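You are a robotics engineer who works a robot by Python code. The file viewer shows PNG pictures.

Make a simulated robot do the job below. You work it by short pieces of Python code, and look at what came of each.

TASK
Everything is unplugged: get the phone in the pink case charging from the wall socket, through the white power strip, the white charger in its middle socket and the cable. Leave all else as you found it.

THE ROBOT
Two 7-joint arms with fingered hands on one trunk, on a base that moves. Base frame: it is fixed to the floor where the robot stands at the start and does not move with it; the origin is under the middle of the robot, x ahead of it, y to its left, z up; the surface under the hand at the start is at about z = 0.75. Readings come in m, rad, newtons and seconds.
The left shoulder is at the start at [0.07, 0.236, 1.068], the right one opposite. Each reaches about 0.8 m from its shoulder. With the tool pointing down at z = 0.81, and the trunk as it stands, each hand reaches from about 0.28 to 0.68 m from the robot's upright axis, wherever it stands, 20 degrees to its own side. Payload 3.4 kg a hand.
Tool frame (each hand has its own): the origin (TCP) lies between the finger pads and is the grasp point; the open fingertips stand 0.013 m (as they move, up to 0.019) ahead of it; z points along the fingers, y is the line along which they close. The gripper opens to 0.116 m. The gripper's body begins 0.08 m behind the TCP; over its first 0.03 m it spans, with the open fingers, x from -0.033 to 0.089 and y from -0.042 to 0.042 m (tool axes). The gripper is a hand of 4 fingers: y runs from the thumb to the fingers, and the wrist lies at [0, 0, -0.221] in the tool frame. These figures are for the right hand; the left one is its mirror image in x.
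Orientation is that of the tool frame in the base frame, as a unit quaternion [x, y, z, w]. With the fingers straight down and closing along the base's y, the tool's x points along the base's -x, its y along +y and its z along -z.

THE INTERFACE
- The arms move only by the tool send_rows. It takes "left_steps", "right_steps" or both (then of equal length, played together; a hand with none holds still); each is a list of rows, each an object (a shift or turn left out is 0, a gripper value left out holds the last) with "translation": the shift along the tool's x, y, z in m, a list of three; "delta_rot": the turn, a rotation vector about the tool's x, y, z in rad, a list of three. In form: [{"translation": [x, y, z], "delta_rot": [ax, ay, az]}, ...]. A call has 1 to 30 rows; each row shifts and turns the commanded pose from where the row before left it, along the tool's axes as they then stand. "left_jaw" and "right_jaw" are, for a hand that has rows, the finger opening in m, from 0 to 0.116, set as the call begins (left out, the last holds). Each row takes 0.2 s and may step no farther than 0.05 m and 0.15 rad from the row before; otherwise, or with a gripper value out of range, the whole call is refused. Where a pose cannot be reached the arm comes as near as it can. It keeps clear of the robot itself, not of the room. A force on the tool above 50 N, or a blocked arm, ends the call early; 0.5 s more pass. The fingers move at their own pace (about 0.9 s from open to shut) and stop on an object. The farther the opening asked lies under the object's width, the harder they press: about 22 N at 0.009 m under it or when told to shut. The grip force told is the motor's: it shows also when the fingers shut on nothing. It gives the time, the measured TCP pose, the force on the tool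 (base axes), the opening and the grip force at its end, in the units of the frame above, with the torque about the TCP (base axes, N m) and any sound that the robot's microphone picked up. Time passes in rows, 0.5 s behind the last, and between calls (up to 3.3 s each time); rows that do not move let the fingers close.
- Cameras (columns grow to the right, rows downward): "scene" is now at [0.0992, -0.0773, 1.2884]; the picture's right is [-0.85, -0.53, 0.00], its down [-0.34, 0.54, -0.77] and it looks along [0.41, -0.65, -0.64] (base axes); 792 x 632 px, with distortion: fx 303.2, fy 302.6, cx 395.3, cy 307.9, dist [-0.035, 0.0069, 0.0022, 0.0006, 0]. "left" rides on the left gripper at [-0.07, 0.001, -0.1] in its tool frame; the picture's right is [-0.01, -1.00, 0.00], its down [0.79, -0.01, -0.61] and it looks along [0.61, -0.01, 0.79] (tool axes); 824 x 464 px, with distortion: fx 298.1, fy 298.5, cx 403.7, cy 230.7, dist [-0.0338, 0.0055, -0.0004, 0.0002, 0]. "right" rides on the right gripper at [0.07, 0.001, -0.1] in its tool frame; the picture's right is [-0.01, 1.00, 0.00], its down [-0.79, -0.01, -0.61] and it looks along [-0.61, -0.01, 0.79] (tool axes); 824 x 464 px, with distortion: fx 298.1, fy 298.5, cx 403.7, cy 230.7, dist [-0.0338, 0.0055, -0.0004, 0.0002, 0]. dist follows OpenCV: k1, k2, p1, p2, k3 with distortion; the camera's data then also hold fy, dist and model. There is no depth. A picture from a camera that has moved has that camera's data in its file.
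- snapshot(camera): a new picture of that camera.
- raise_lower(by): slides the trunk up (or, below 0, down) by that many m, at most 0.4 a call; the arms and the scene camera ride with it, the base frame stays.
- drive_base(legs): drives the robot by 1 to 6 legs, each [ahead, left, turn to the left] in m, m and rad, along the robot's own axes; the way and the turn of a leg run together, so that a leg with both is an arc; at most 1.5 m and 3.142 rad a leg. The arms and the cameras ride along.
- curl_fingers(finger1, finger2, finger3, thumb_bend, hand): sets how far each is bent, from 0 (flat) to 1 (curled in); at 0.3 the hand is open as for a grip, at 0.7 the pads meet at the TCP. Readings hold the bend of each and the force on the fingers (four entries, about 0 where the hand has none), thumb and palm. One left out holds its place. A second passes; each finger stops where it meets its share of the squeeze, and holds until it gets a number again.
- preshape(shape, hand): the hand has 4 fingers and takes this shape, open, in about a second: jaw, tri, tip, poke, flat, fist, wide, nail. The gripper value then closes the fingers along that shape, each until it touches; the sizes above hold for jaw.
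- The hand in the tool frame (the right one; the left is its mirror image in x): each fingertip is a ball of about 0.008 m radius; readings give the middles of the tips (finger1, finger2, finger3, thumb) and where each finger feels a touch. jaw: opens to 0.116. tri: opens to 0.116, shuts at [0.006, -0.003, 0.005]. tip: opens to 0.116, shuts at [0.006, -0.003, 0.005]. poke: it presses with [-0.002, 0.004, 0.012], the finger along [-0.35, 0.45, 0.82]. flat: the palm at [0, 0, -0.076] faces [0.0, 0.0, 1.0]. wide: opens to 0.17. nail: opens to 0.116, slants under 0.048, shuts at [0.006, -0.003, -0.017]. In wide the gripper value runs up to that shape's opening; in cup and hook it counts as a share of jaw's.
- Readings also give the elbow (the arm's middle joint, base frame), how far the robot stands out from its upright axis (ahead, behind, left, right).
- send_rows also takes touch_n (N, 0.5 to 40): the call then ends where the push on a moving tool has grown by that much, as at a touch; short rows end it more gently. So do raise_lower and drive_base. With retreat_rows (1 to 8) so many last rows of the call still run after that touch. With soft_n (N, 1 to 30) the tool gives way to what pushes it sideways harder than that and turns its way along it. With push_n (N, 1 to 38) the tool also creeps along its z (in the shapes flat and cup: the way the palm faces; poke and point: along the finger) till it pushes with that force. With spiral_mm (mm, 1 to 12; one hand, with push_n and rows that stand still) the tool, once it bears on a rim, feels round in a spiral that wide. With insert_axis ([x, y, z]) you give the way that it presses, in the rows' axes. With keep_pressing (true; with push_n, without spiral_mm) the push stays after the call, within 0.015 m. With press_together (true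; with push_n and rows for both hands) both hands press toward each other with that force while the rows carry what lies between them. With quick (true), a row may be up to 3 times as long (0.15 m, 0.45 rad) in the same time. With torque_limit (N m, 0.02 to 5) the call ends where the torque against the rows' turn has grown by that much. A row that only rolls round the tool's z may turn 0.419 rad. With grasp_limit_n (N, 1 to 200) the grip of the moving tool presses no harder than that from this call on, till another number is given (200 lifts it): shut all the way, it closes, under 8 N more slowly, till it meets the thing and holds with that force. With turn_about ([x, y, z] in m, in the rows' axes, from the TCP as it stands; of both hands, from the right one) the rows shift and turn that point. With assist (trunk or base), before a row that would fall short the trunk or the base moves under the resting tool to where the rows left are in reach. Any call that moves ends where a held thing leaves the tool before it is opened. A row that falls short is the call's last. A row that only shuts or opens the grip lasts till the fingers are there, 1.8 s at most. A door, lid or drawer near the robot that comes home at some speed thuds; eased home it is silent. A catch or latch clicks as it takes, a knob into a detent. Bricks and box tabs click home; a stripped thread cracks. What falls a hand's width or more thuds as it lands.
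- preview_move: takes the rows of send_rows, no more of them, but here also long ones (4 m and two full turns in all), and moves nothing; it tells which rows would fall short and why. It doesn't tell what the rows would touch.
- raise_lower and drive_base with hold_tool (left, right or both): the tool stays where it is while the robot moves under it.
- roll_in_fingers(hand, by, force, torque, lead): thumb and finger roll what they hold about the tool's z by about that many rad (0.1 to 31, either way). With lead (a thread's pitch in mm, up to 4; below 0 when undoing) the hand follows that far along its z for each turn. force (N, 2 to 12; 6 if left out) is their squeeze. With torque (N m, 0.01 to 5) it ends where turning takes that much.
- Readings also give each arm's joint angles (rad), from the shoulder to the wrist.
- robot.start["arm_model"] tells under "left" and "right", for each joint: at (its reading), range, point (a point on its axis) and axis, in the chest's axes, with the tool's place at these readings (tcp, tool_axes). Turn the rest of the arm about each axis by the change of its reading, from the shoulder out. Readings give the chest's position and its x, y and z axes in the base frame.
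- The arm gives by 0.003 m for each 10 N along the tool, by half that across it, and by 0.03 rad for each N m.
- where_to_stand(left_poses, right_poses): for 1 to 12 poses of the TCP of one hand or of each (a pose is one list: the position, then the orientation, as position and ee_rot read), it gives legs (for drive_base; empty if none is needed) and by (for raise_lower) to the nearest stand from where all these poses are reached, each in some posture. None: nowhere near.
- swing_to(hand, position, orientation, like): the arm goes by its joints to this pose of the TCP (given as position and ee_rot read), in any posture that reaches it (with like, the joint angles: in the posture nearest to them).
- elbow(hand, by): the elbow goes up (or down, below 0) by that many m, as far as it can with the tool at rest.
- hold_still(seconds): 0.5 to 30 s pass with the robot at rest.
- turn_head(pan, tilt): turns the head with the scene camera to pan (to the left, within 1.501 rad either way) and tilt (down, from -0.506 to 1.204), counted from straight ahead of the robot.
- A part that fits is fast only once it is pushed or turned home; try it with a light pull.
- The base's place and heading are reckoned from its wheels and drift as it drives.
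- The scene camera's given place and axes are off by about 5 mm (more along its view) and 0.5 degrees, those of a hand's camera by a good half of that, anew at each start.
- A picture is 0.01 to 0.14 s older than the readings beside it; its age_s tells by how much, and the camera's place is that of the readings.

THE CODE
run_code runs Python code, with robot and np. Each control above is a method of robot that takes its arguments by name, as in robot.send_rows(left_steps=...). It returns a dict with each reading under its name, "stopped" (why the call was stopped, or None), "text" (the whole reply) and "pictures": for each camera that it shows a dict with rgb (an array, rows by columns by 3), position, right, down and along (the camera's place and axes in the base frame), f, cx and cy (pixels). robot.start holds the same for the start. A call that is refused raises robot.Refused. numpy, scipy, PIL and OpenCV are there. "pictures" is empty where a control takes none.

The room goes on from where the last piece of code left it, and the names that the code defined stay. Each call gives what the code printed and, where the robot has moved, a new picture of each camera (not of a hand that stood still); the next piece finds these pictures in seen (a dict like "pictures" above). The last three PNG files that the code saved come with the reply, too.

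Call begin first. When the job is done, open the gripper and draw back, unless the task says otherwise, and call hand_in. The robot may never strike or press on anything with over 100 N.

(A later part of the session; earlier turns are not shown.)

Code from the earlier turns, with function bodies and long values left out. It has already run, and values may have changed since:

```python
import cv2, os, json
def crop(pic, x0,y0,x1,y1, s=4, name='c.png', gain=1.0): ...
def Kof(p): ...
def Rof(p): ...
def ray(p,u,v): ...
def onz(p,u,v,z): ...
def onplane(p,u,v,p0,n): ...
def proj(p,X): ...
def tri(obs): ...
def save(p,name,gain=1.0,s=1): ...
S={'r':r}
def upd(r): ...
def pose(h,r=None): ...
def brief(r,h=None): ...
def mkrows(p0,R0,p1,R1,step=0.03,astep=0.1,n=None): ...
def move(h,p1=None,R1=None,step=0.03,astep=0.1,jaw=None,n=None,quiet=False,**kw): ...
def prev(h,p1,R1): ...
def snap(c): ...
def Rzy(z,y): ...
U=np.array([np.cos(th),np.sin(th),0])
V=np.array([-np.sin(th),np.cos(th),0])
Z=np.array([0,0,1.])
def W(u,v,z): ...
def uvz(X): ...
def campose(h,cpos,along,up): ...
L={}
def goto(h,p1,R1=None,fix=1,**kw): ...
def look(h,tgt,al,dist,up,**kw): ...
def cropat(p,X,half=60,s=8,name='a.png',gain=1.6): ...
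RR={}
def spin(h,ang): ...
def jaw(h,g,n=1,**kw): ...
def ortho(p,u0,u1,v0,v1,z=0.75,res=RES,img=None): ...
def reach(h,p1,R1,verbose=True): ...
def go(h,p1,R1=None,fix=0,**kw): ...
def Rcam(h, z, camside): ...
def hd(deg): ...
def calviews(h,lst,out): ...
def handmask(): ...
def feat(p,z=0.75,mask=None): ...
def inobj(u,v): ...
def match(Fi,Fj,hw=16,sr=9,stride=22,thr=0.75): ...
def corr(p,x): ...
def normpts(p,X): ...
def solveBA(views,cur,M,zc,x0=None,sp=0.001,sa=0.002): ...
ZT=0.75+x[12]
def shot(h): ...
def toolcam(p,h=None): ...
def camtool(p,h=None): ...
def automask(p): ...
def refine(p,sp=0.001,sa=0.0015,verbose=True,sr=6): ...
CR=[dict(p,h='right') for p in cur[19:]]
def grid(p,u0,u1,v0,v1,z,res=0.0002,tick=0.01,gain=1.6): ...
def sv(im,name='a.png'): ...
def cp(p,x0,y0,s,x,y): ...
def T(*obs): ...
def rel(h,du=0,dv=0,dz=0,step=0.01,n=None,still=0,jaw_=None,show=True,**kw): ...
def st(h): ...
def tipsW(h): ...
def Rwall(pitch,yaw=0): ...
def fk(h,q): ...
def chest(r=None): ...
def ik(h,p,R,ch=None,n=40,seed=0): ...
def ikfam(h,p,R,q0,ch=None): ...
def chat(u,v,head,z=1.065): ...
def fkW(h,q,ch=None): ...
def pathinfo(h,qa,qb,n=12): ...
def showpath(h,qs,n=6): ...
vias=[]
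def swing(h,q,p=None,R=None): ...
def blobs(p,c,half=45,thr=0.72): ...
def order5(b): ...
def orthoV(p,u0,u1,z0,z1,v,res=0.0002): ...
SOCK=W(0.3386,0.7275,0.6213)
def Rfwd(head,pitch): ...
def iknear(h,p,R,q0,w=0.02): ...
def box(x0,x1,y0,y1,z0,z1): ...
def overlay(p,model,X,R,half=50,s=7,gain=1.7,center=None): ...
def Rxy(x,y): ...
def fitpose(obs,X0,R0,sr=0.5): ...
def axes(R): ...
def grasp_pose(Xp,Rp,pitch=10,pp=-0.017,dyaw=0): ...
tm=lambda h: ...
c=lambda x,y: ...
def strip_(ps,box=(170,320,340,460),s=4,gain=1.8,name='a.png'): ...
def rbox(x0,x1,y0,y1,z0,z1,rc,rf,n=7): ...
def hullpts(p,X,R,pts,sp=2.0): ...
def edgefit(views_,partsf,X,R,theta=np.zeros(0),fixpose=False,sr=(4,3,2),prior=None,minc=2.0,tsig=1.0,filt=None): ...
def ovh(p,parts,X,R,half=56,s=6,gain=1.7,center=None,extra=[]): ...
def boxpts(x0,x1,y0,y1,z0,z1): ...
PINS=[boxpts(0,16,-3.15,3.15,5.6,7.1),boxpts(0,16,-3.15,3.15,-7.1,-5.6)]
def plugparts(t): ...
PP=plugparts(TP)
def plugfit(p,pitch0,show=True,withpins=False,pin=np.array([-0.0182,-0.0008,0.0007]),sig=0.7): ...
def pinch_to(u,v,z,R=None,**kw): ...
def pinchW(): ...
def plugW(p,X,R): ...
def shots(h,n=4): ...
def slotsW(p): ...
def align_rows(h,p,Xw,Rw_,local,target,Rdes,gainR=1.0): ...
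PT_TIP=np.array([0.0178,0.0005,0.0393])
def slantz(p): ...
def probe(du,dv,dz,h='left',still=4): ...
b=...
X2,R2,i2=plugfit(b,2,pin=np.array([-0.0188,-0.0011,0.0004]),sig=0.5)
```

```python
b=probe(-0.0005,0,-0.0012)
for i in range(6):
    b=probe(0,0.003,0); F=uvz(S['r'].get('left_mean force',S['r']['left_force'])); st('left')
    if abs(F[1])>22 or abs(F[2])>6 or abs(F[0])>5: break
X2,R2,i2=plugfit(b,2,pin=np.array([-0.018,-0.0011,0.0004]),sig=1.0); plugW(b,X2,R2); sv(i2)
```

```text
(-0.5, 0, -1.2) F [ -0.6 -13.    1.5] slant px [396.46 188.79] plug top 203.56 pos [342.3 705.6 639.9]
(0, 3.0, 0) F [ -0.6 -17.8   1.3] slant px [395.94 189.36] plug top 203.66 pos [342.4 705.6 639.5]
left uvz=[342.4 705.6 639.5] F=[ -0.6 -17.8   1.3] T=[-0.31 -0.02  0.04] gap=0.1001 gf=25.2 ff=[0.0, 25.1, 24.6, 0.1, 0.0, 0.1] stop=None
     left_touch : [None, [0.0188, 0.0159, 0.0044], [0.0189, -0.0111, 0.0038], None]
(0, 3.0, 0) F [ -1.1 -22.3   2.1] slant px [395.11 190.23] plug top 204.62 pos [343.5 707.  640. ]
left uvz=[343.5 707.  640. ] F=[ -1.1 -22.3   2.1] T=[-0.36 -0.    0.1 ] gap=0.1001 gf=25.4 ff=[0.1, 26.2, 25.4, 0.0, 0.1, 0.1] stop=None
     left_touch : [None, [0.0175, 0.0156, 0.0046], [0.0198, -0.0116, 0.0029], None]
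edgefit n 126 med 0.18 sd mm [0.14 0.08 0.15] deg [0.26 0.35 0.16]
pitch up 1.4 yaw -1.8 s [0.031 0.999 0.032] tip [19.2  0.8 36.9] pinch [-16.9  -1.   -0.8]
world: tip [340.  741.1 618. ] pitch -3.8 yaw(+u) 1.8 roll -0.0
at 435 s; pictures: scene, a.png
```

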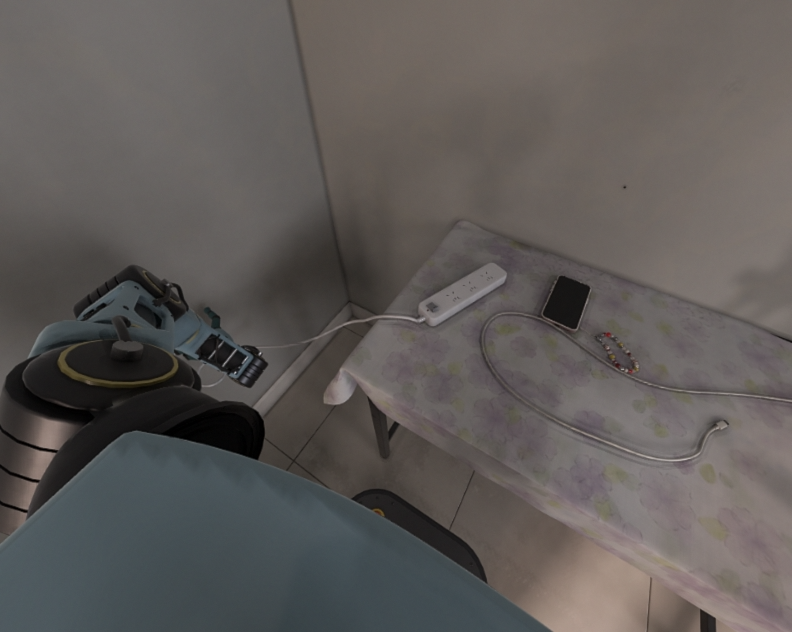

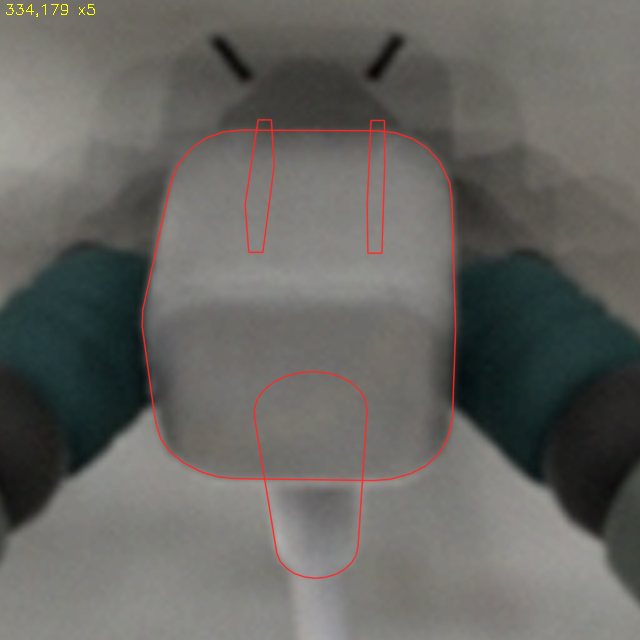

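```python
b=probe(0,-0.007,0); b=probe(0,-0.005,0)
F=uvz(S['r']['left_mean force']); 
if F[1]<-3: b=probe(0,F[1]*0.0005,0)
r=jaw('left',0.07,n=3); st('left')
rel('left',0,-0.035,0.0,step=0.007)
r=jaw('left',0.116,n=1)
WP=[shots('left',2)]
go('left',W(0.385,0.672,0.66),Rwall(25,25),step=0.012); WP.append(shots('left',2))
go('left',W(0.339,0.69,0.70),Rwall(42,0),step=0.012); WP.append(shots('left',2))
Xi=SOCK-0.004*V; Ri=Rxy(hd(89.5),-Z)
sv(np.hstack([ovh(p,PP+PINS,Xi,Ri,half=50,s=5,center=Xi-0.008*V,gain=2.0) for p in WP]))
```

```text
(0, -7.0, 0) F [-0.1 -8.9  2.2] slant px [395.19 189.72] plug top 203.65 pos [342.8 706.4 639.1]
(0, -5.0, 0) F [ 1.5 -0.2  0.6] slant px [395.84 189.44] plug top 202.63 pos [342.  705.  638.1]
left uvz=[341.7 704.7 637.6] F=[0.4 0.1 0.4] T=[ 0.   -0.01 -0.04] gap=0.0703 gf=0.1 ff=[0.0, 0.0, 0.0, 0.1, 0.0, 0.0] stop=None
left uvz=[340.7 670.2 638.1] F=[ 0.   0.2 -0.1] T=[0.04 0.03 0.01] gap=0.0703 gf=0.0 ff=[0.0, 0.0, 0.1, 0.1, 0.0, 0.0] stop=None
left at [0.3864 0.671  0.6613] err mm [ 1.4 -1.   1.3] ang [0.001 0.002 0.003] F [-0.1, -0.1, -0.4] stop None
left at [0.3388 0.6906 0.7003] err mm [-0.2  0.6  0.3] ang [ 0.005 -0.007 -0.003] F [-0.3, -0.6, 0.5] stop None
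at 447 s; pictures: scene, left, a.png
```

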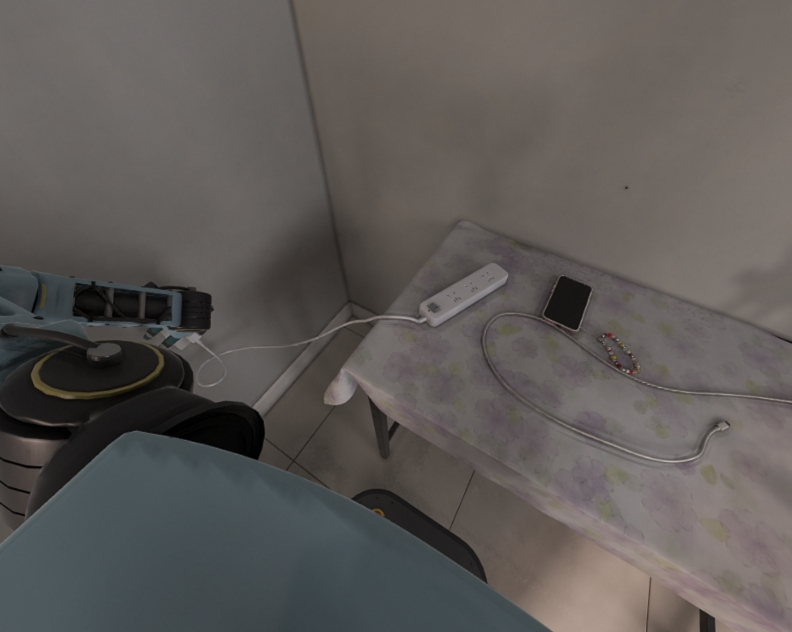

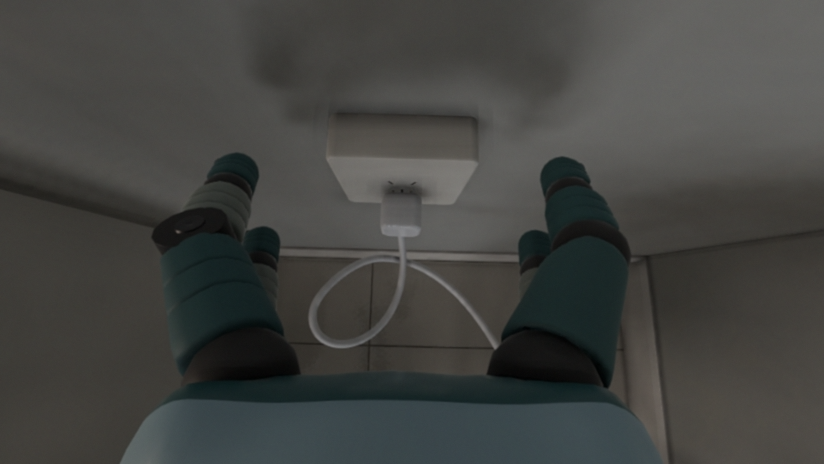

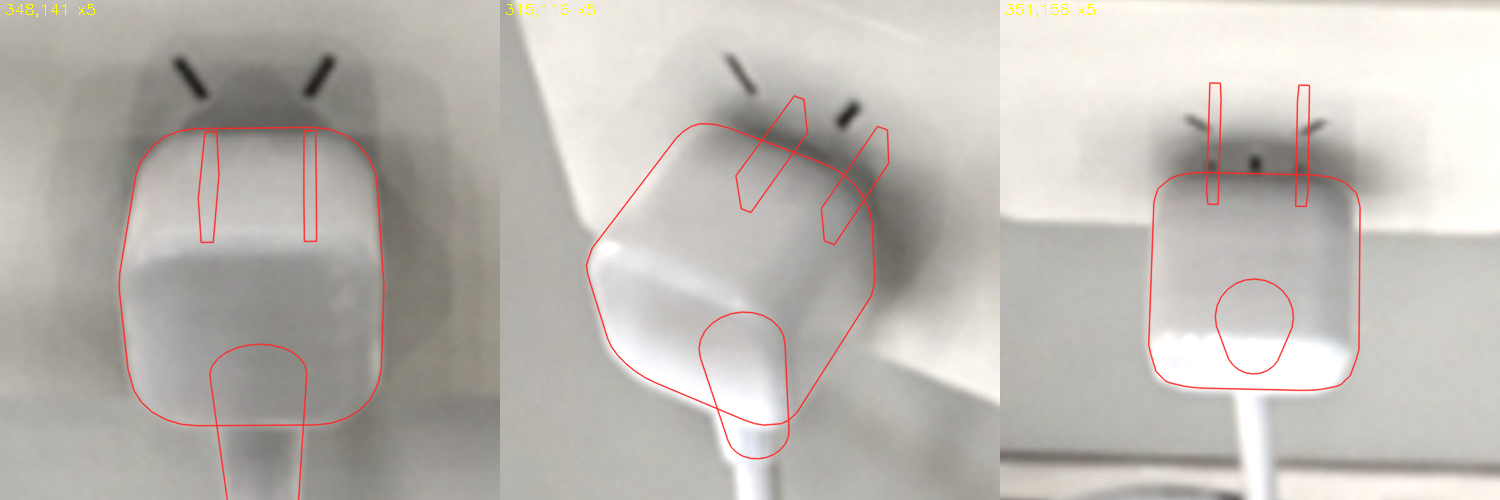

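```python
go('left',W(0.339,0.665,0.66),Rwall(15,0),step=0.012)
r=jaw('left',0.0,n=3); print(r['left_fingertips'])
Rw=Rwall(4,-0.5)
go('left',W(0.3388,0.690,0.6210)-Rw.apply([0.019,0,0.013]),Rw,step=0.006); print(tipsW('left'))
r=rel('left',0,0.012,0,step=0.001,touch_n=3); print(tipsW('left'))
b=shots('left',2); crop(b,320,130,480,310,5,'a.png',2.0)
```

```text
left at [0.3388 0.6668 0.6597] err mm [-0.2  1.8 -0.3] ang [0.004 0.001 0.005] F [0.4, -0.1, -0.7] stop None
[[-0.0192, 0.0058, 0.0049], [0.0189, 0.0045, 0.0024], [0.0185, -0.0046, 0.0026], [-0.0198, -0.0028, 0.0046]]
left at [0.3388 0.6756 0.6417] err mm [ 0.1 -2.8  0.8] ang [-0.006 -0.    -0.001] F [1.0, 0.3, -0.1] stop None
[[333.  681.8 660.5]
 [334.3 676.7 622.7]
 [343.4 676.9 623.1]
 [341.6 681.5 661.1]]
left uvz=[337.  688.7 641.1] F=[-0.3 -1.4 -0.2] T=[ 0.03  0.02 -0.02] gap=0.0 gf=21.1 ff=[0.1, 0.1, 0.0, 0.0, 0.0, 0.0] stop=None
[[331.3 695.  659.9]
 [332.5 689.7 622.1]
 [341.6 689.9 622.5]
 [339.9 694.7 660.5]]
at 458 s; pictures: scene, left, a.png
```

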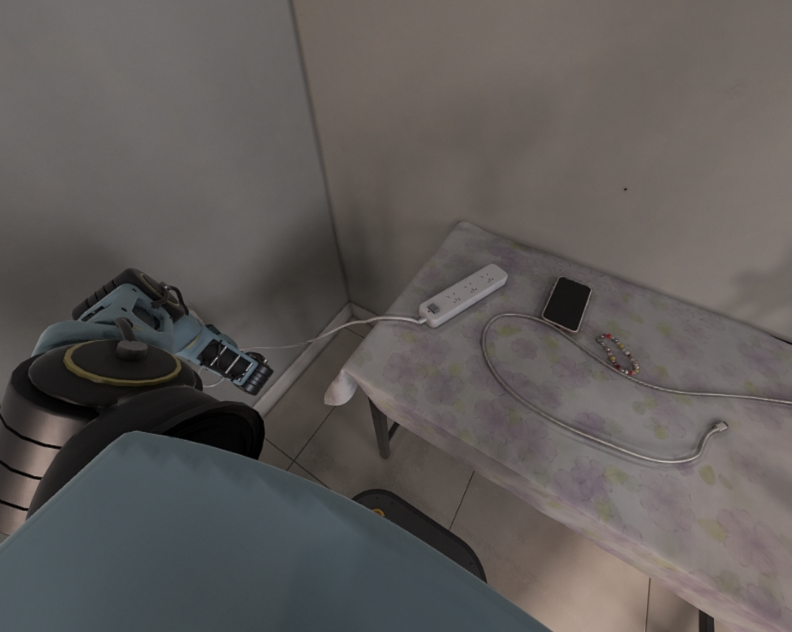

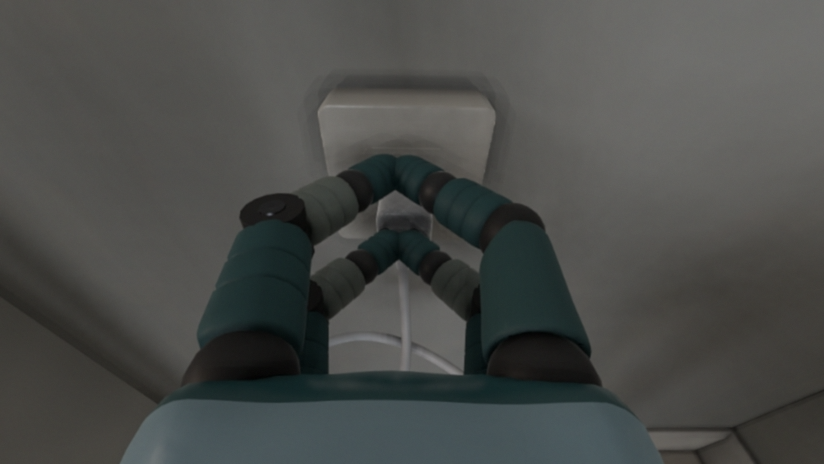

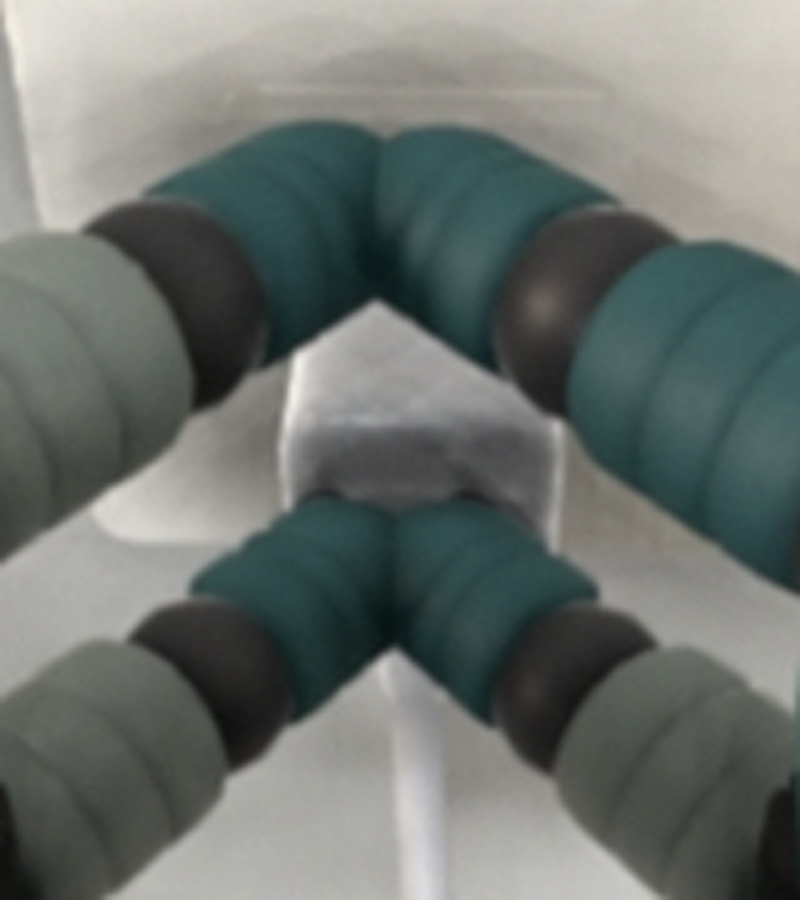

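```python
rel('left',0.0025,-0.001,-0.001,show=False)
for i in range(10):
    r=rel('left',0,0.003,0,step=0.001,still=2,show=False); F=uvz(r['left_mean force']); b=shot('left')
    print(np.round(F,1),np.round(uvz(r['left_position'])*1000,1),np.round(uvz(camtool(b)[0])*1000,1),tipsW('left')[1:3,1],r['left_finger forces'],r['stopped'],[k for k in r if 'sound' in k or 'heard' in k])
    if F[1]<-32 or r['stopped']: break
st('left'); crop(b,320,130,480,310,5,'a.png',2.0)
```

```text
[-1.  -6.   0.4] [340.3 687.7 639.6] [339.3 685.2 641. ] [688.7 688.9] [0.1, 0.0, 0.0, 0.0, 0.1, 0.1] None []
[-1.8 -9.6  0.9] [340.4 687.8 639.6] [339.5 685.3 641. ] [688.8 689.8] [0.0, 0.0, 0.0, 0.1, 0.1, 0.0] None []
[ -2.4 -16.2   0.5] [340.7 688.1 639.7] [338.4 687.4 641.4] [689. 690.] [0.1, 0.1, 0.0, 0.0, 0.0, 0.1] None []
[ -2.1 -20.5  -0.3] [341.  689.2 640.4] [340.  688.2 642. ] [690.1 691. ] [0.1, 0.1, 0.0, 0.0, 0.0, 0.1] None []
[ -2.  -25.1   0.3] [341.4 689.5 640.4] [340.4 687.4 640.9] [690.2 691.2] [0.0, 0.0, 0.0, 0.1, 0.0, 0.0] None []
[ -2.6 -32.8   0.8] [342.8 689.1 640.1] [340.7 688.3 641.7] [688.7 688.9] [0.0, 0.0, 0.0, 0.0, 0.0, 0.0] None []
left uvz=[342.8 689.1 640.1] F=[ -2.6 -32.8   0.8] T=[-0.53  0.05  0.12] gap=0.0 gf=22.2 ff=[0.0, 0.0, 0.0, 0.0, 0.0, 0.0] stop=None
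at 467 s; pictures: scene, left, a.png
```

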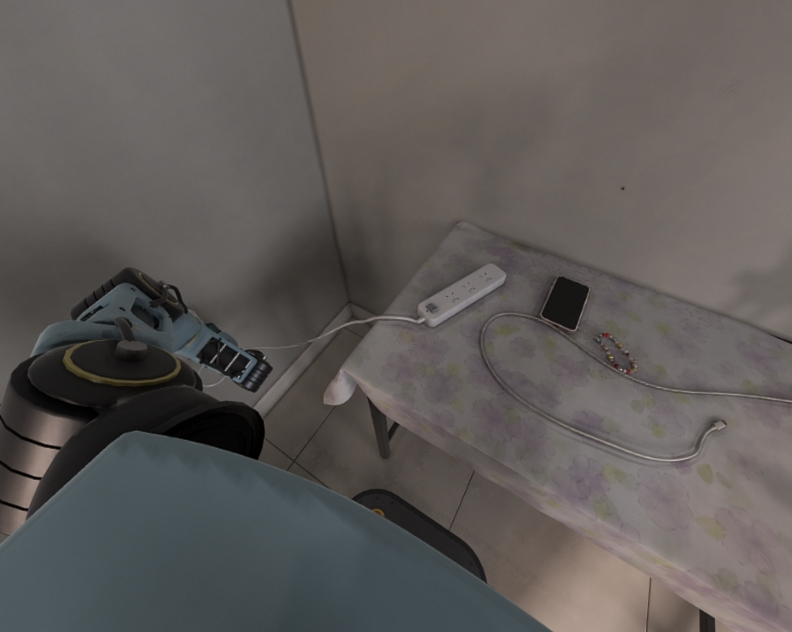

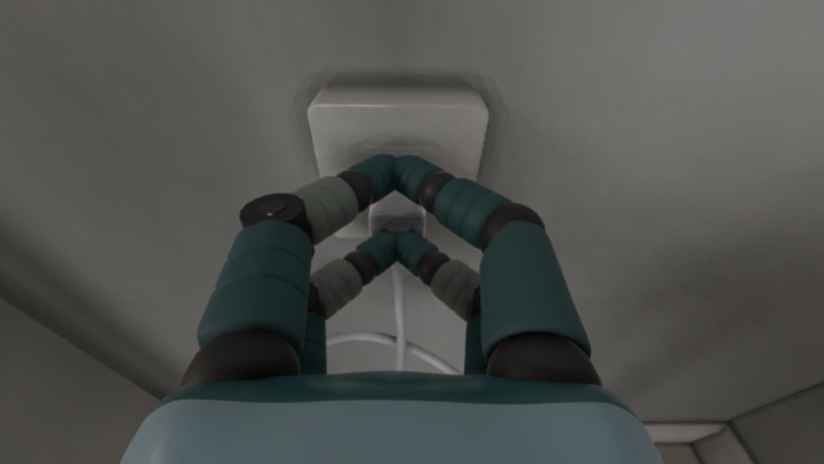

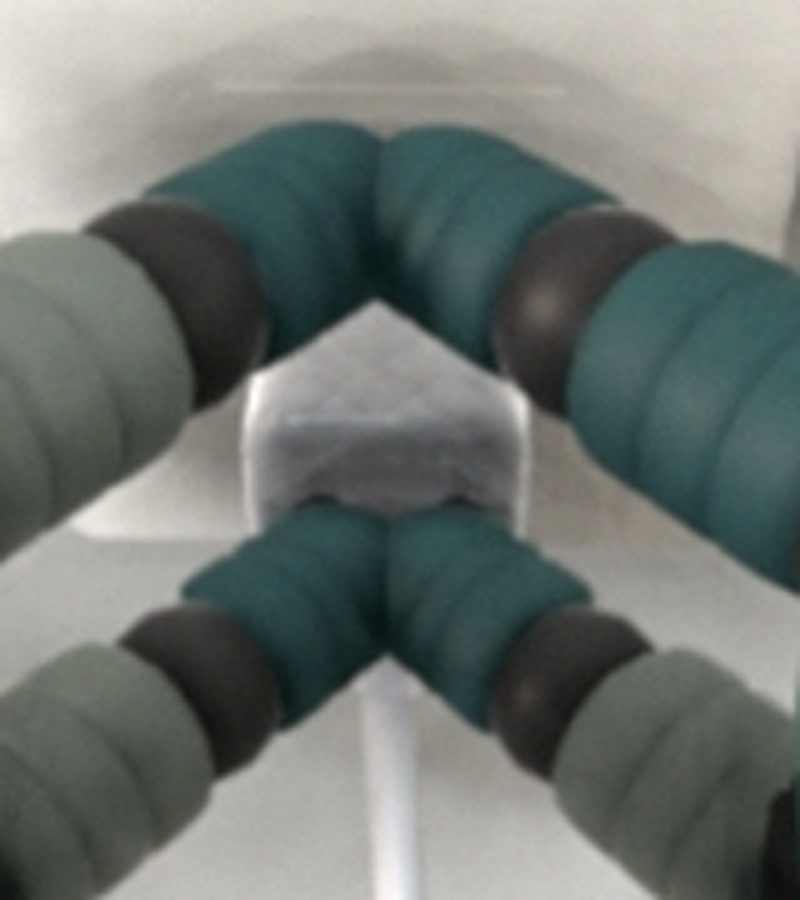

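```python
def pushlog(du,dv,dz,h='left'):
    r=rel(h,du,dv,dz,step=0.001,still=2,show=False); F=uvz(r.get(h+'_mean force',r[h+'_force'])); b=shot(h)
    ex={k:r[k] for k in r if k not in robot.start and 'mean' not in k and 'allow' not in k and 'touch' not in k}
    print((du*1000,dv*1000,dz*1000),np.round(F,1),np.round(uvz(r[h+'_position'])*1000,1),np.round(uvz(camtool(b)[0])*1000,1),r['stopped'],ex); return F
F=pushlog(-0.001,0.002,0)
while F[1]>-40 and not S['r']['stopped']: F=pushlog(0,0.002,0)
for d in [(0,0,0.002),(0,0,-0.004),(0,0,0.002),(-0.002,0,0),(0.004,0,0),(-0.002,0,0)]:
    F=pushlog(*d)
    if S['r']['stopped']: break
rel('left',0,-0.045,0,step=0.005)
r=jaw('left',0.116,n=1)
go('left',W(0.339,0.69,0.70),Rwall(42,0),step=0.012); WP.append(shots('left',2))
pt,Rt=campose('left',W(0.3386,0.712,0.83),-Z+0.0*V,V); print(uvz(pt))
```

```text
(-1.0, 2.0, 0) [ -1.3 -33.1  -0.4] [342.  692.6 640. ] [340.2 690.8 640. ] None {'heard': 'snap'}
(0, 2.0, 0) [ -0.3 -33.7  -1.3] [341.9 692.7 640. ] [340. 691. 640.] None {}
(0, 2.0, 0) [ -0.6 -36.9  -0.6] [341.8 692.8 640. ] [339.2 693.7 640.5] None {}
(0, 2.0, 0) [ -1.4 -40.6  -0.7] [341.8 693.  639.9] [339.3 693.9 640.5] None {}
(0, 0, 2.0) [ -1.9 -42.6  -5.6] [341.1 694.1 640.4] [339.8 691.6 640.3] None {}
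(0, 0, -4.0) [ -1.5 -40.8   0.7] [340.2 693.8 638. ] [339.9 693.7 639.4] None {}
(0, 0, 2.0) [ -0.8 -42.   -4.7] [340.2 694.  638.2] [339.1 693.6 638.9] None {}
(-2.0, 0, 0) [  2.5 -40.2  -3.1] [339.8 694.  638.1] [341.1 692.5 639.2] None {}
(4.0, 0, 0) [ -4.4 -40.4  -3.8] [340.3 694.  638.1] [339.5 692.8 639.3] None {}
(-2.0, 0, 0) [ -2.3 -39.2  -5.8] [340.1 694.1 638.2] [339.2 692.7 638.6] None {}
left uvz=[339.1 667.3 641.1] F=[-0.4 -0.6 -0.3] T=[0.01 0.   0.  ] gap=0.0 gf=21.9 ff=[0.1, 0.0, 0.0, 0.1, 0.1, 0.0] stop=None
left at [0.3381 0.6905 0.6992] err mm [-0.9  0.5 -0.8] ang [ 0.003 -0.003 -0.001] F [0.0, 0.7, 0.3] stop None
[0.3362 0.7183 0.7018]
at 483 s; pictures: scene, right, left
```

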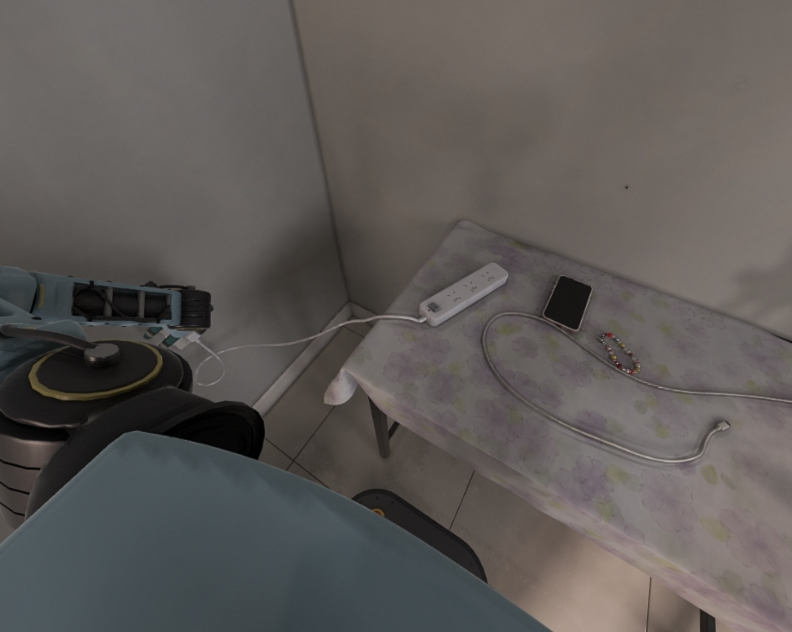

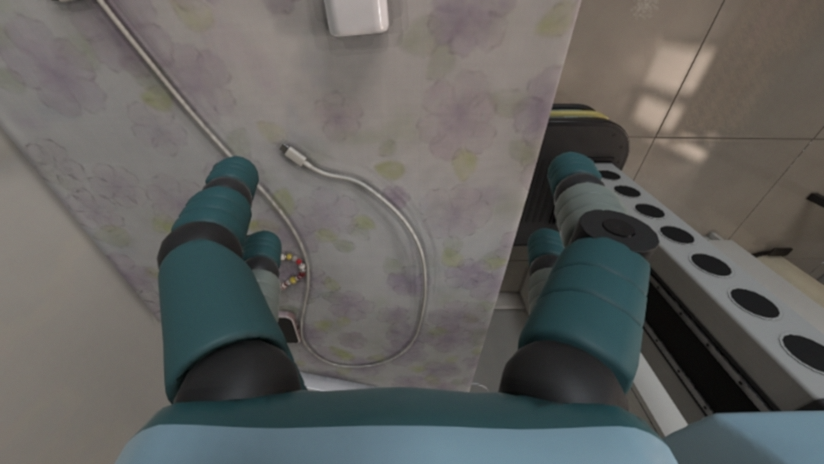

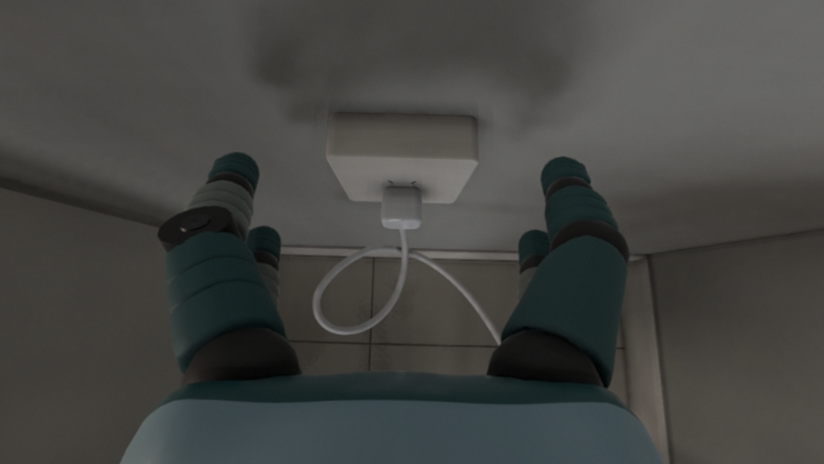

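```python
sv(np.hstack([ovh(WP[2],PP,SOCK,Ri,half=45,s=7,center=SOCK-0.008*V,gain=2.0),ovh(WP[3],PP,SOCK,Ri,half=45,s=7,center=SOCK-0.008*V,gain=2.0)]))
go('left',W(0.35,0.61,0.70),Rwall(25))
qn=np.array(S['r']['left_joint angles']); print(qn)
showpath('left',[qn,vias[1]],5)
```

```text
left at [0.3514 0.6083 0.7005] err mm [ 1.4 -1.7  0.5] ang [ 0.003  0.006 -0.002] F [-0.4, 0.5, -0.8] stop None
[ 0.876  1.587 -1.934  2.021  0.206 -1.616 -2.03 ]
[0.35 0.61 0.7 ] z [ 0.    0.9  -0.43] cam [-0.    0.43  0.9 ] elb [0.21 0.51 1.04] wr [0.35 0.41 0.79]
[0.43 0.59 0.7 ] z [ 0.24  0.83 -0.51] cam [-0.16  0.55  0.82] elb [0.21 0.51 1.05] wr [0.37 0.4  0.81]
[0.5  0.56 0.72] z [ 0.47  0.71 -0.53] cam [-0.25  0.68  0.69] elb [0.21 0.51 1.05] wr [0.4  0.4  0.84]
[0.57 0.52 0.75] z [ 0.68  0.55 -0.49] cam [-0.26  0.8   0.54] elb [0.21 0.51 1.05] wr [0.42 0.39 0.86]
[0.62 0.47 0.79] z [ 0.84  0.36 -0.41] cam [-0.19  0.89  0.41] elb [0.21 0.51 1.06] wr [0.43 0.39 0.89]
rot 1.180730519825901
at 484 s; pictures: scene, left, a.png
```

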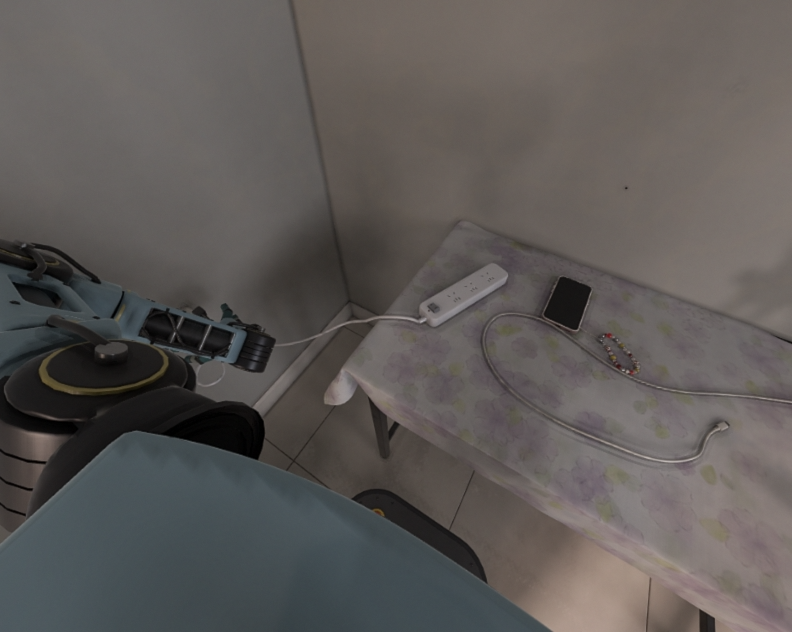

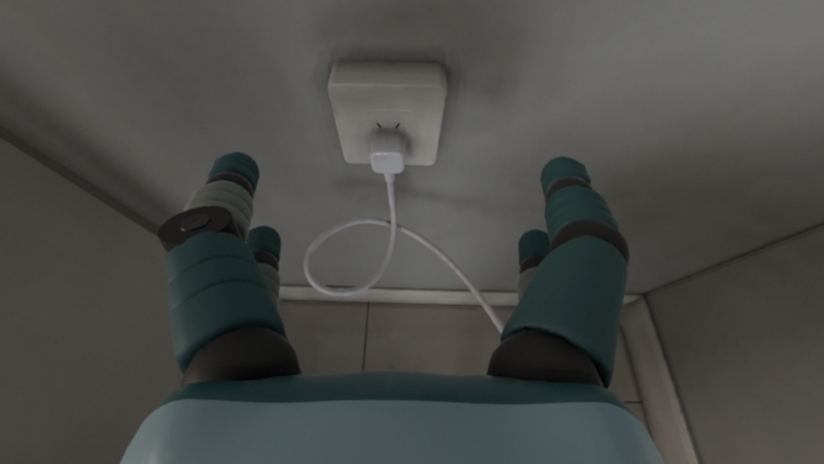

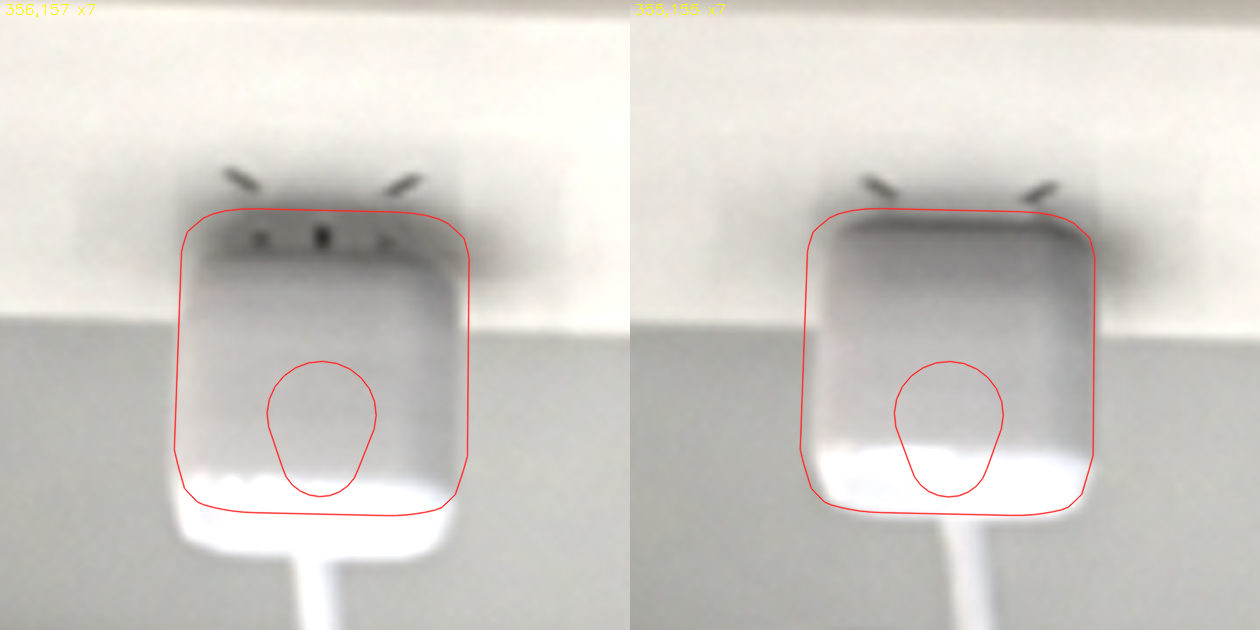

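```python
go('left',W(0.38,0.61,0.75),Rwall(28))
for q in vias[1::-1]: r=swing('left',q)
r=upd(robot.turn_head(pan=0.1,tilt=0.8))
qD=iknear('left',W(0.68,0.14,0.90),Rcam('left',-Z+0.35*U,U),[1.4,0.8,-1.5,1.7,-1.4,1.3,-0.5])
showpath('left',[S['r']['left_joint angles'],qD],6)
```

```text
left at [0.3821 0.6106 0.7488] err mm [ 2.1  0.6 -1.2] ang [-0.004 -0.001  0.002] F [0.4, -0.6, 0.9] stop None
swing [0.62  0.469 0.794] [0.993, 1.607, -1.648, 2.112, -0.234, -0.902, -1.644] elb [0.21 0.51 1.06] None [ 0.2 -0.3 -0.6]
swing [0.661 0.15  0.914] [1.187, 1.344, -1.538, 2.159, -0.614, -0.126, -1.154] elb [0.28 0.5  1.03] None [0.3 0.1 0.5]
ik [ 1.67  0.67 -1.57  1.71 -1.78  1.45 -0.52] err 0.0 margin 0.56
[0.66 0.15 0.92] z [ 0.74 -0.65 -0.18] cam [ 0.66  0.75 -0.04] elb [0.28 0.5  1.03] wr [0.5  0.3  0.96]
[0.64 0.09 0.92] z [ 0.49 -0.83 -0.27] cam [0.86 0.5  0.06] elb [0.32 0.48 1.03] wr [0.53 0.27 0.98]
[0.62 0.06 0.9 ] z [ 0.29 -0.83 -0.47] cam [0.96 0.25 0.15] elb [0.35 0.46 1.04] wr [0.56 0.24 1.  ]
[0.62 0.06 0.88] z [ 0.19 -0.67 -0.72] cam [0.98 0.06 0.2 ] elb [0.38 0.44 1.05] wr [0.58 0.21 1.04]
[0.65 0.1  0.87] z [ 0.22 -0.37 -0.9 ] cam [ 0.97 -0.02  0.24] elb [0.41 0.42 1.07] wr [0.6  0.18 1.07]
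[0.68 0.14 0.9 ] z [ 0.33 -0.   -0.94] cam [0.94 0.   0.33] elb [0.43 0.39 1.09] wr [0.61 0.14 1.11]
rot 1.8049687359297728
at 489 s; pictures: scene, left
```

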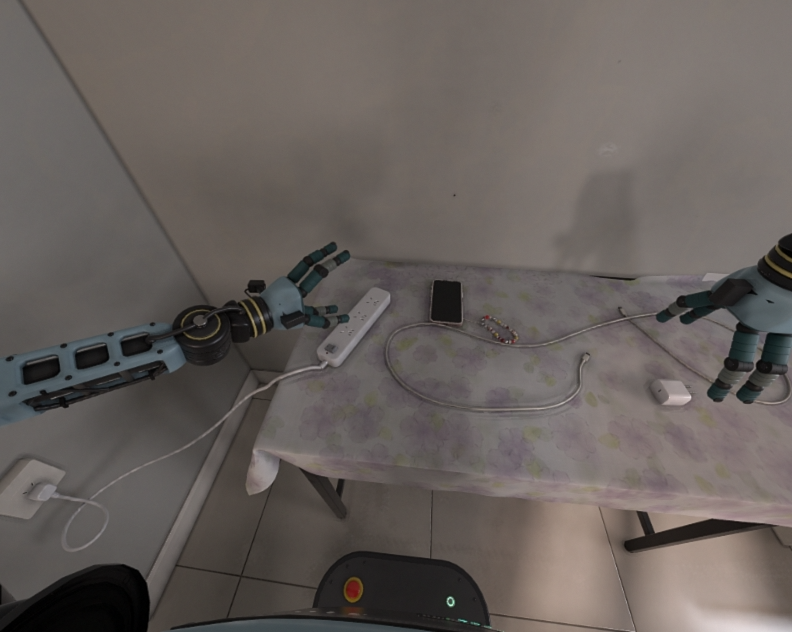

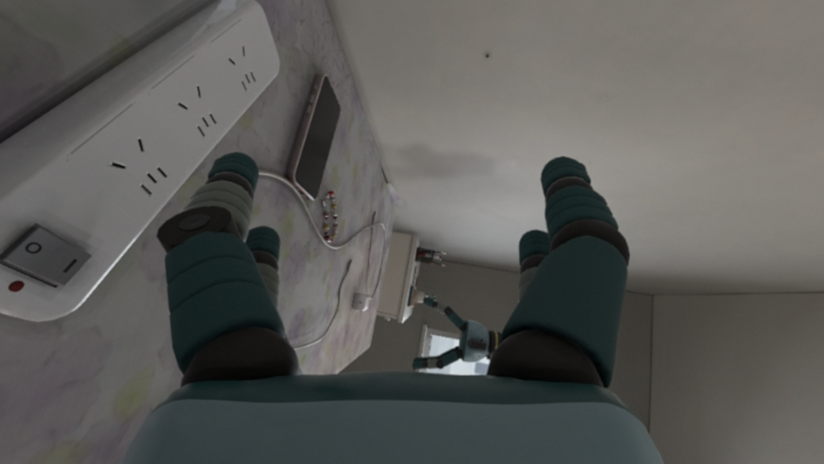

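```python
r=swing('left',qD)
go('left',W(0.70,0.14,0.88),Rcam('left',-Z+0.6*U,U))
p=refine(shot('left')); L[7]=p
sv(np.hstack([grid(p,0.54,0.88,0.0,0.28,0.781,res=0.0004,tick=0.02),grid(L[3],0.54,0.88,0.0,0.28,0.781,res=0.0004,tick=0.02)]))
```

```text
swing [0.681 0.139 0.901] [1.653, 0.691, -1.553, 1.723, -1.787, 1.456, -0.529] elb [0.42 0.39 1.09] None [-0.3  0.5 -0.4]
left at [0.6986 0.1402 0.8778] err mm [-1.4  0.2 -2.2] ang [-0.007  0.002 -0.004] F [0.4, 0.5, 0.3] stop None
refine n 23 shift [ 0.2 -0.6  1.1  0.1 -0.1 -1. ] med 0.13
at 493 s; pictures: scene, left, a.png
```

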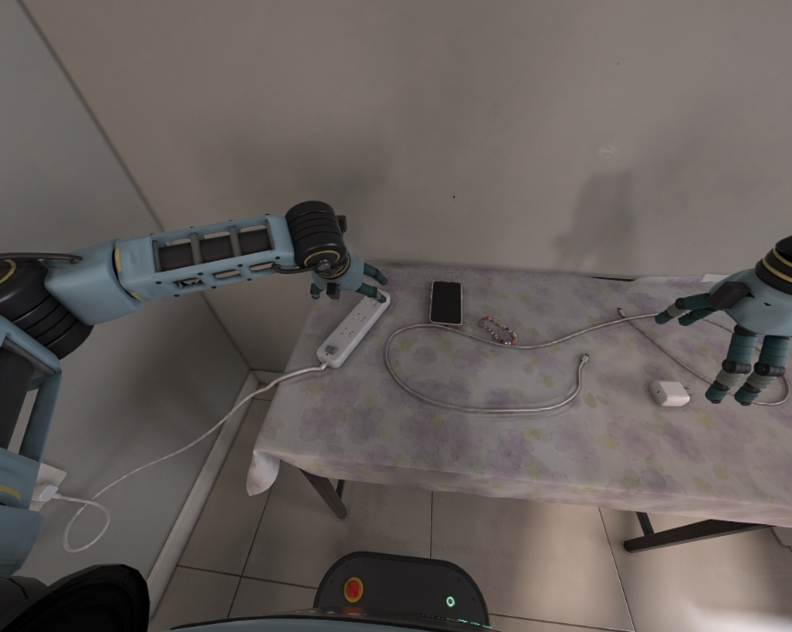

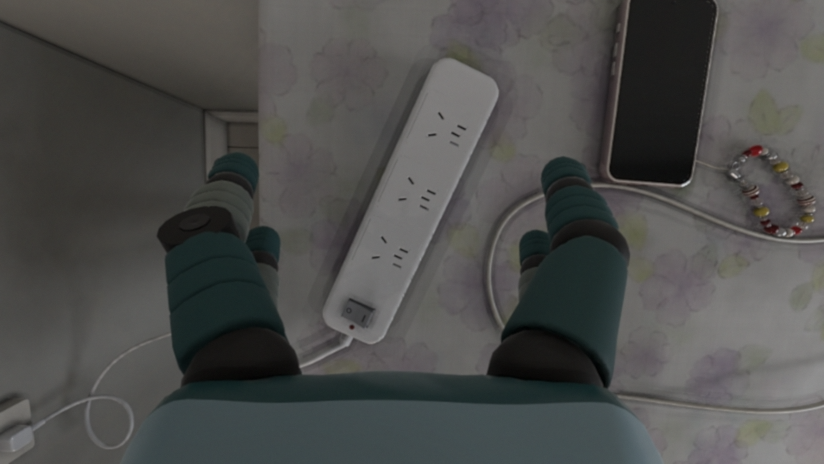

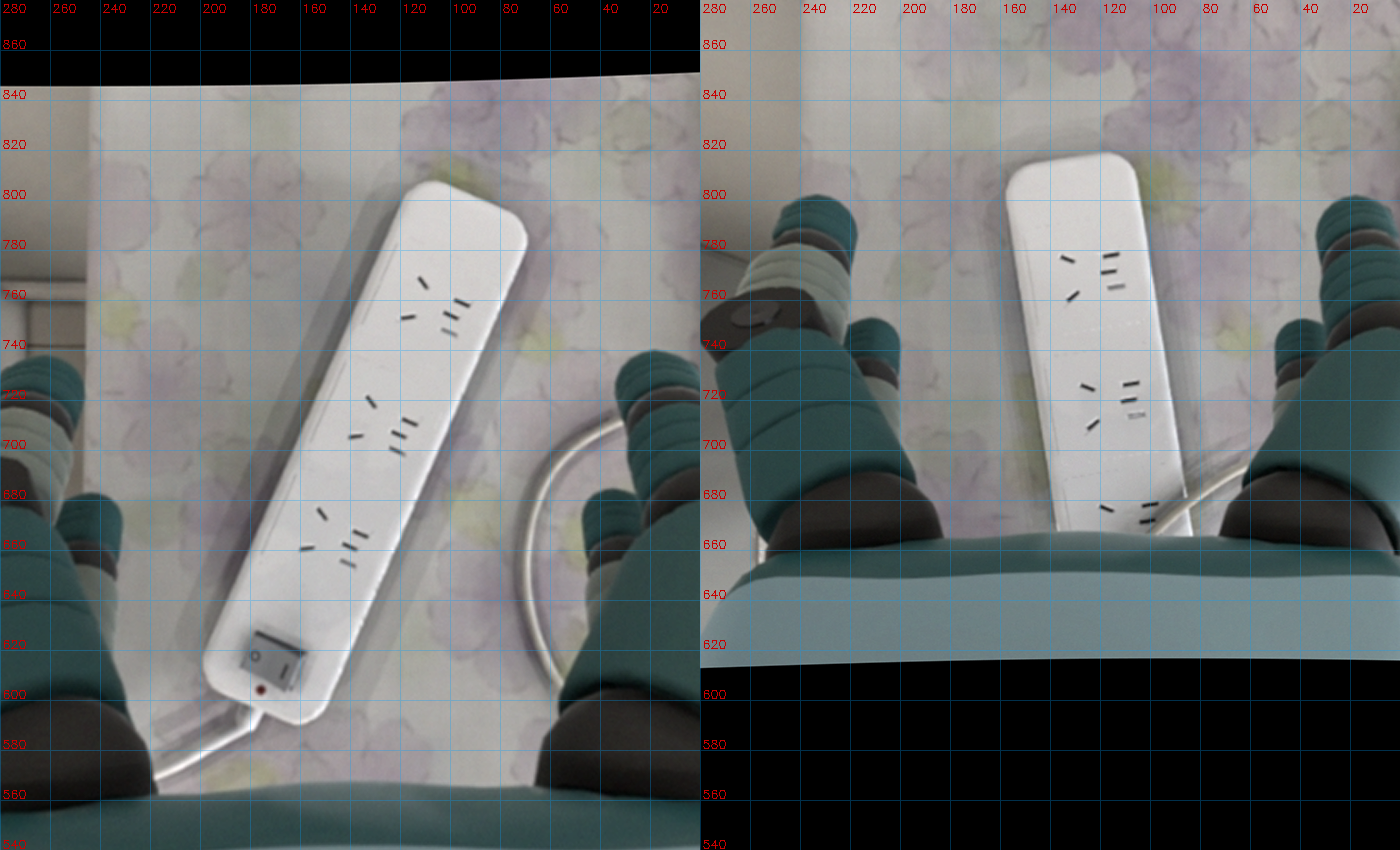

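```python
# charger frame: x along pins, y = thickness direction, z = pin separation
def chparts(t):
    Lp,hy,hz,rc,rf=t; return [rbox(-Lp,0,-hy,hy,-hz,hz,rc,rf)]
a=T(cp(RR[1],335,163,7,755,748),cp(RR[2],338,166,7,586,737)); b=T(cp(RR[1],335,163,7,762,898),cp(RR[2],338,166,7,592,875))
Pc=hd(-88.5); Xc=(a+b)/2-0.016*Pc; Xc[2]=ZT+0.0137; Rc_=Rxy(Pc,-Z)
flat=lambda X,R:np.r_[(R.apply([0,1,0])[:2])/0.003]
Xc,Rc_,TCH=edgefit([RR[1],RR[2],RR[0],CR[4],CR[7]],lambda t:chparts(t)+PINS,Xc,Rc_,[42,13.7,21,9,2],prior=flat,tsig=2.0)
print(uvz(Xc),axes(Rc_),TCH)
CH=chparts(TCH); cen=Xc+Rc_.apply([-0.013,0,0])
sv(np.vstack([np.hstack([ovh(p,CH+PINS,Xc,Rc_,half=64,s=5,center=cen,gain=1.3) for p in pp]) for pp in ([RR[1],RR[2]],[CR[4],CR[7]])]))
print(S['r']['right_joint angles'])
Rpick=Rcam('right',Pc-Z,Pc)
for nm,pp,R in [('pick',W(0.578,-0.49,0.783),Rpick),('ins',W(0.70,0.105,0.815),Rcam('right',hd(66.5)-Z,-hd(66.5)))]:
    print(nm); last=None
    for m,q,e in sorted(ik('right',pp,R,n=50),key=lambda s:(s[1][5]>0,s[2][2])):
        if m>0.05 and (last is None or np.linalg.norm(q-last)>0.35): print(round(m,2),np.round(q,2),np.round(e,2)); last=q
```

```text
[ 588.7 -512.1  780.2] [(np.float64(0.0), np.float64(0.0)), (np.float64(0.0), np.float64(-0.0))]
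[ 576.3 -512.7  779.9] [(np.float64(-0.0), np.float64(-0.0)), (np.float64(-0.0), np.float64(0.0))]
edgefit n 476 med 0.27 sd mm [0.04 0.06 0.1 ] deg [0.14 0.16 0.09]
[ 0.5811 -0.4965  0.7681] [[0.035, -0.999, -0.002], [0.001, 0.002, -1.0], [0.999, 0.035, 0.001]] [42.0599 16.2767 21.7977 11.9452  3.8008]
[1.422, 1.396, -1.147, 1.843, -1.513, 1.843, 0.454]
pick
0.29 [ 0.31  0.04  0.27  1.77 -0.8  -1.72  2.57] [ 0.31 -0.25  0.82]
0.12 [ 0.26  0.35  0.05  1.77 -0.48 -1.89  2.8 ] [ 0.29 -0.33  0.83]
0.14 [ 0.77  1.12 -0.99  1.77  0.54 -1.86 -2.67] [ 0.31 -0.47  0.98]
0.22 [ 1.11  1.18 -1.42  1.77  0.69 -1.79 -2.56] [ 0.32 -0.48  1.02]
0.11 [-1.05  2.26  0.43  1.77  1.18 -1.37 -2.26] [ 0.37 -0.44  1.14]
0.32 [ 0.35 -0.08  0.36  1.77  2.23  1.63 -0.65] [ 0.31 -0.22  0.82]
0.09 [ 0.25  0.42 -0.    1.77  2.74  1.92 -0.28] [ 0.29 -0.35  0.84]
0.14 [ 0.43 -0.26  0.52  1.77  2.07  1.48 -0.75] [ 0.33 -0.18  0.84]
0.11 [ 0.63  1.07 -0.81  1.77 -2.69  1.9   0.4 ] [ 0.3  -0.47  0.96]
0.24 [ 1.18  1.18 -1.5   1.77 -2.42  1.77  0.6 ] [ 0.32 -0.48  1.02]
0.3 [ 1.44  1.17 -1.81  1.77 -2.33  1.71  0.67] [ 0.33 -0.48  1.05]
0.37 [ 1.66  1.14 -2.08  1.77 -2.24  1.64  0.73] [ 0.34 -0.47  1.07]
0.14 [-1.01  2.32  0.36  1.77 -1.92  1.32  0.91] [ 0.37 -0.43  1.15]
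ins
0.36 [ 0.74 -0.04 -0.62  1.31  0.77 -1.25 -2.07] [ 0.4  -0.21  0.89]
0.52 [ 0.9   0.12 -0.89  1.31  1.01 -1.09 -1.93] [ 0.42 -0.25  0.91]
0.66 [ 1.18  0.26 -1.32  1.31  1.32 -0.83 -1.79] [ 0.45 -0.28  0.97]
0.68 [ 1.45  0.27 -1.71  1.31  1.64 -0.59 -1.76] [ 0.47 -0.28  1.03]
0.22 [ 0.67 -0.18 -0.43  1.31 -2.54  1.34  0.96] [ 0.38 -0.18  0.88]
0.61 [ 1.03  0.21 -1.11  1.31 -1.97  0.96  1.29] [ 0.44 -0.27  0.94]
0.67 [ 1.22  0.27 -1.38  1.31 -1.77  0.8   1.36] [ 0.45 -0.28  0.98]
0.68 [ 1.4   0.28 -1.64  1.31 -1.57  0.64  1.38] [ 0.46 -0.28  1.02]
0.43 [ 1.73  0.17 -2.13  1.31 -0.94  0.34  1.18] [ 0.47 -0.26  1.1 ]
0.3 [ 1.82  0.11 -2.27  1.31 -0.6   0.28  0.96] [ 0.47 -0.24  1.12]
at 493 s; pictures: a.png
```

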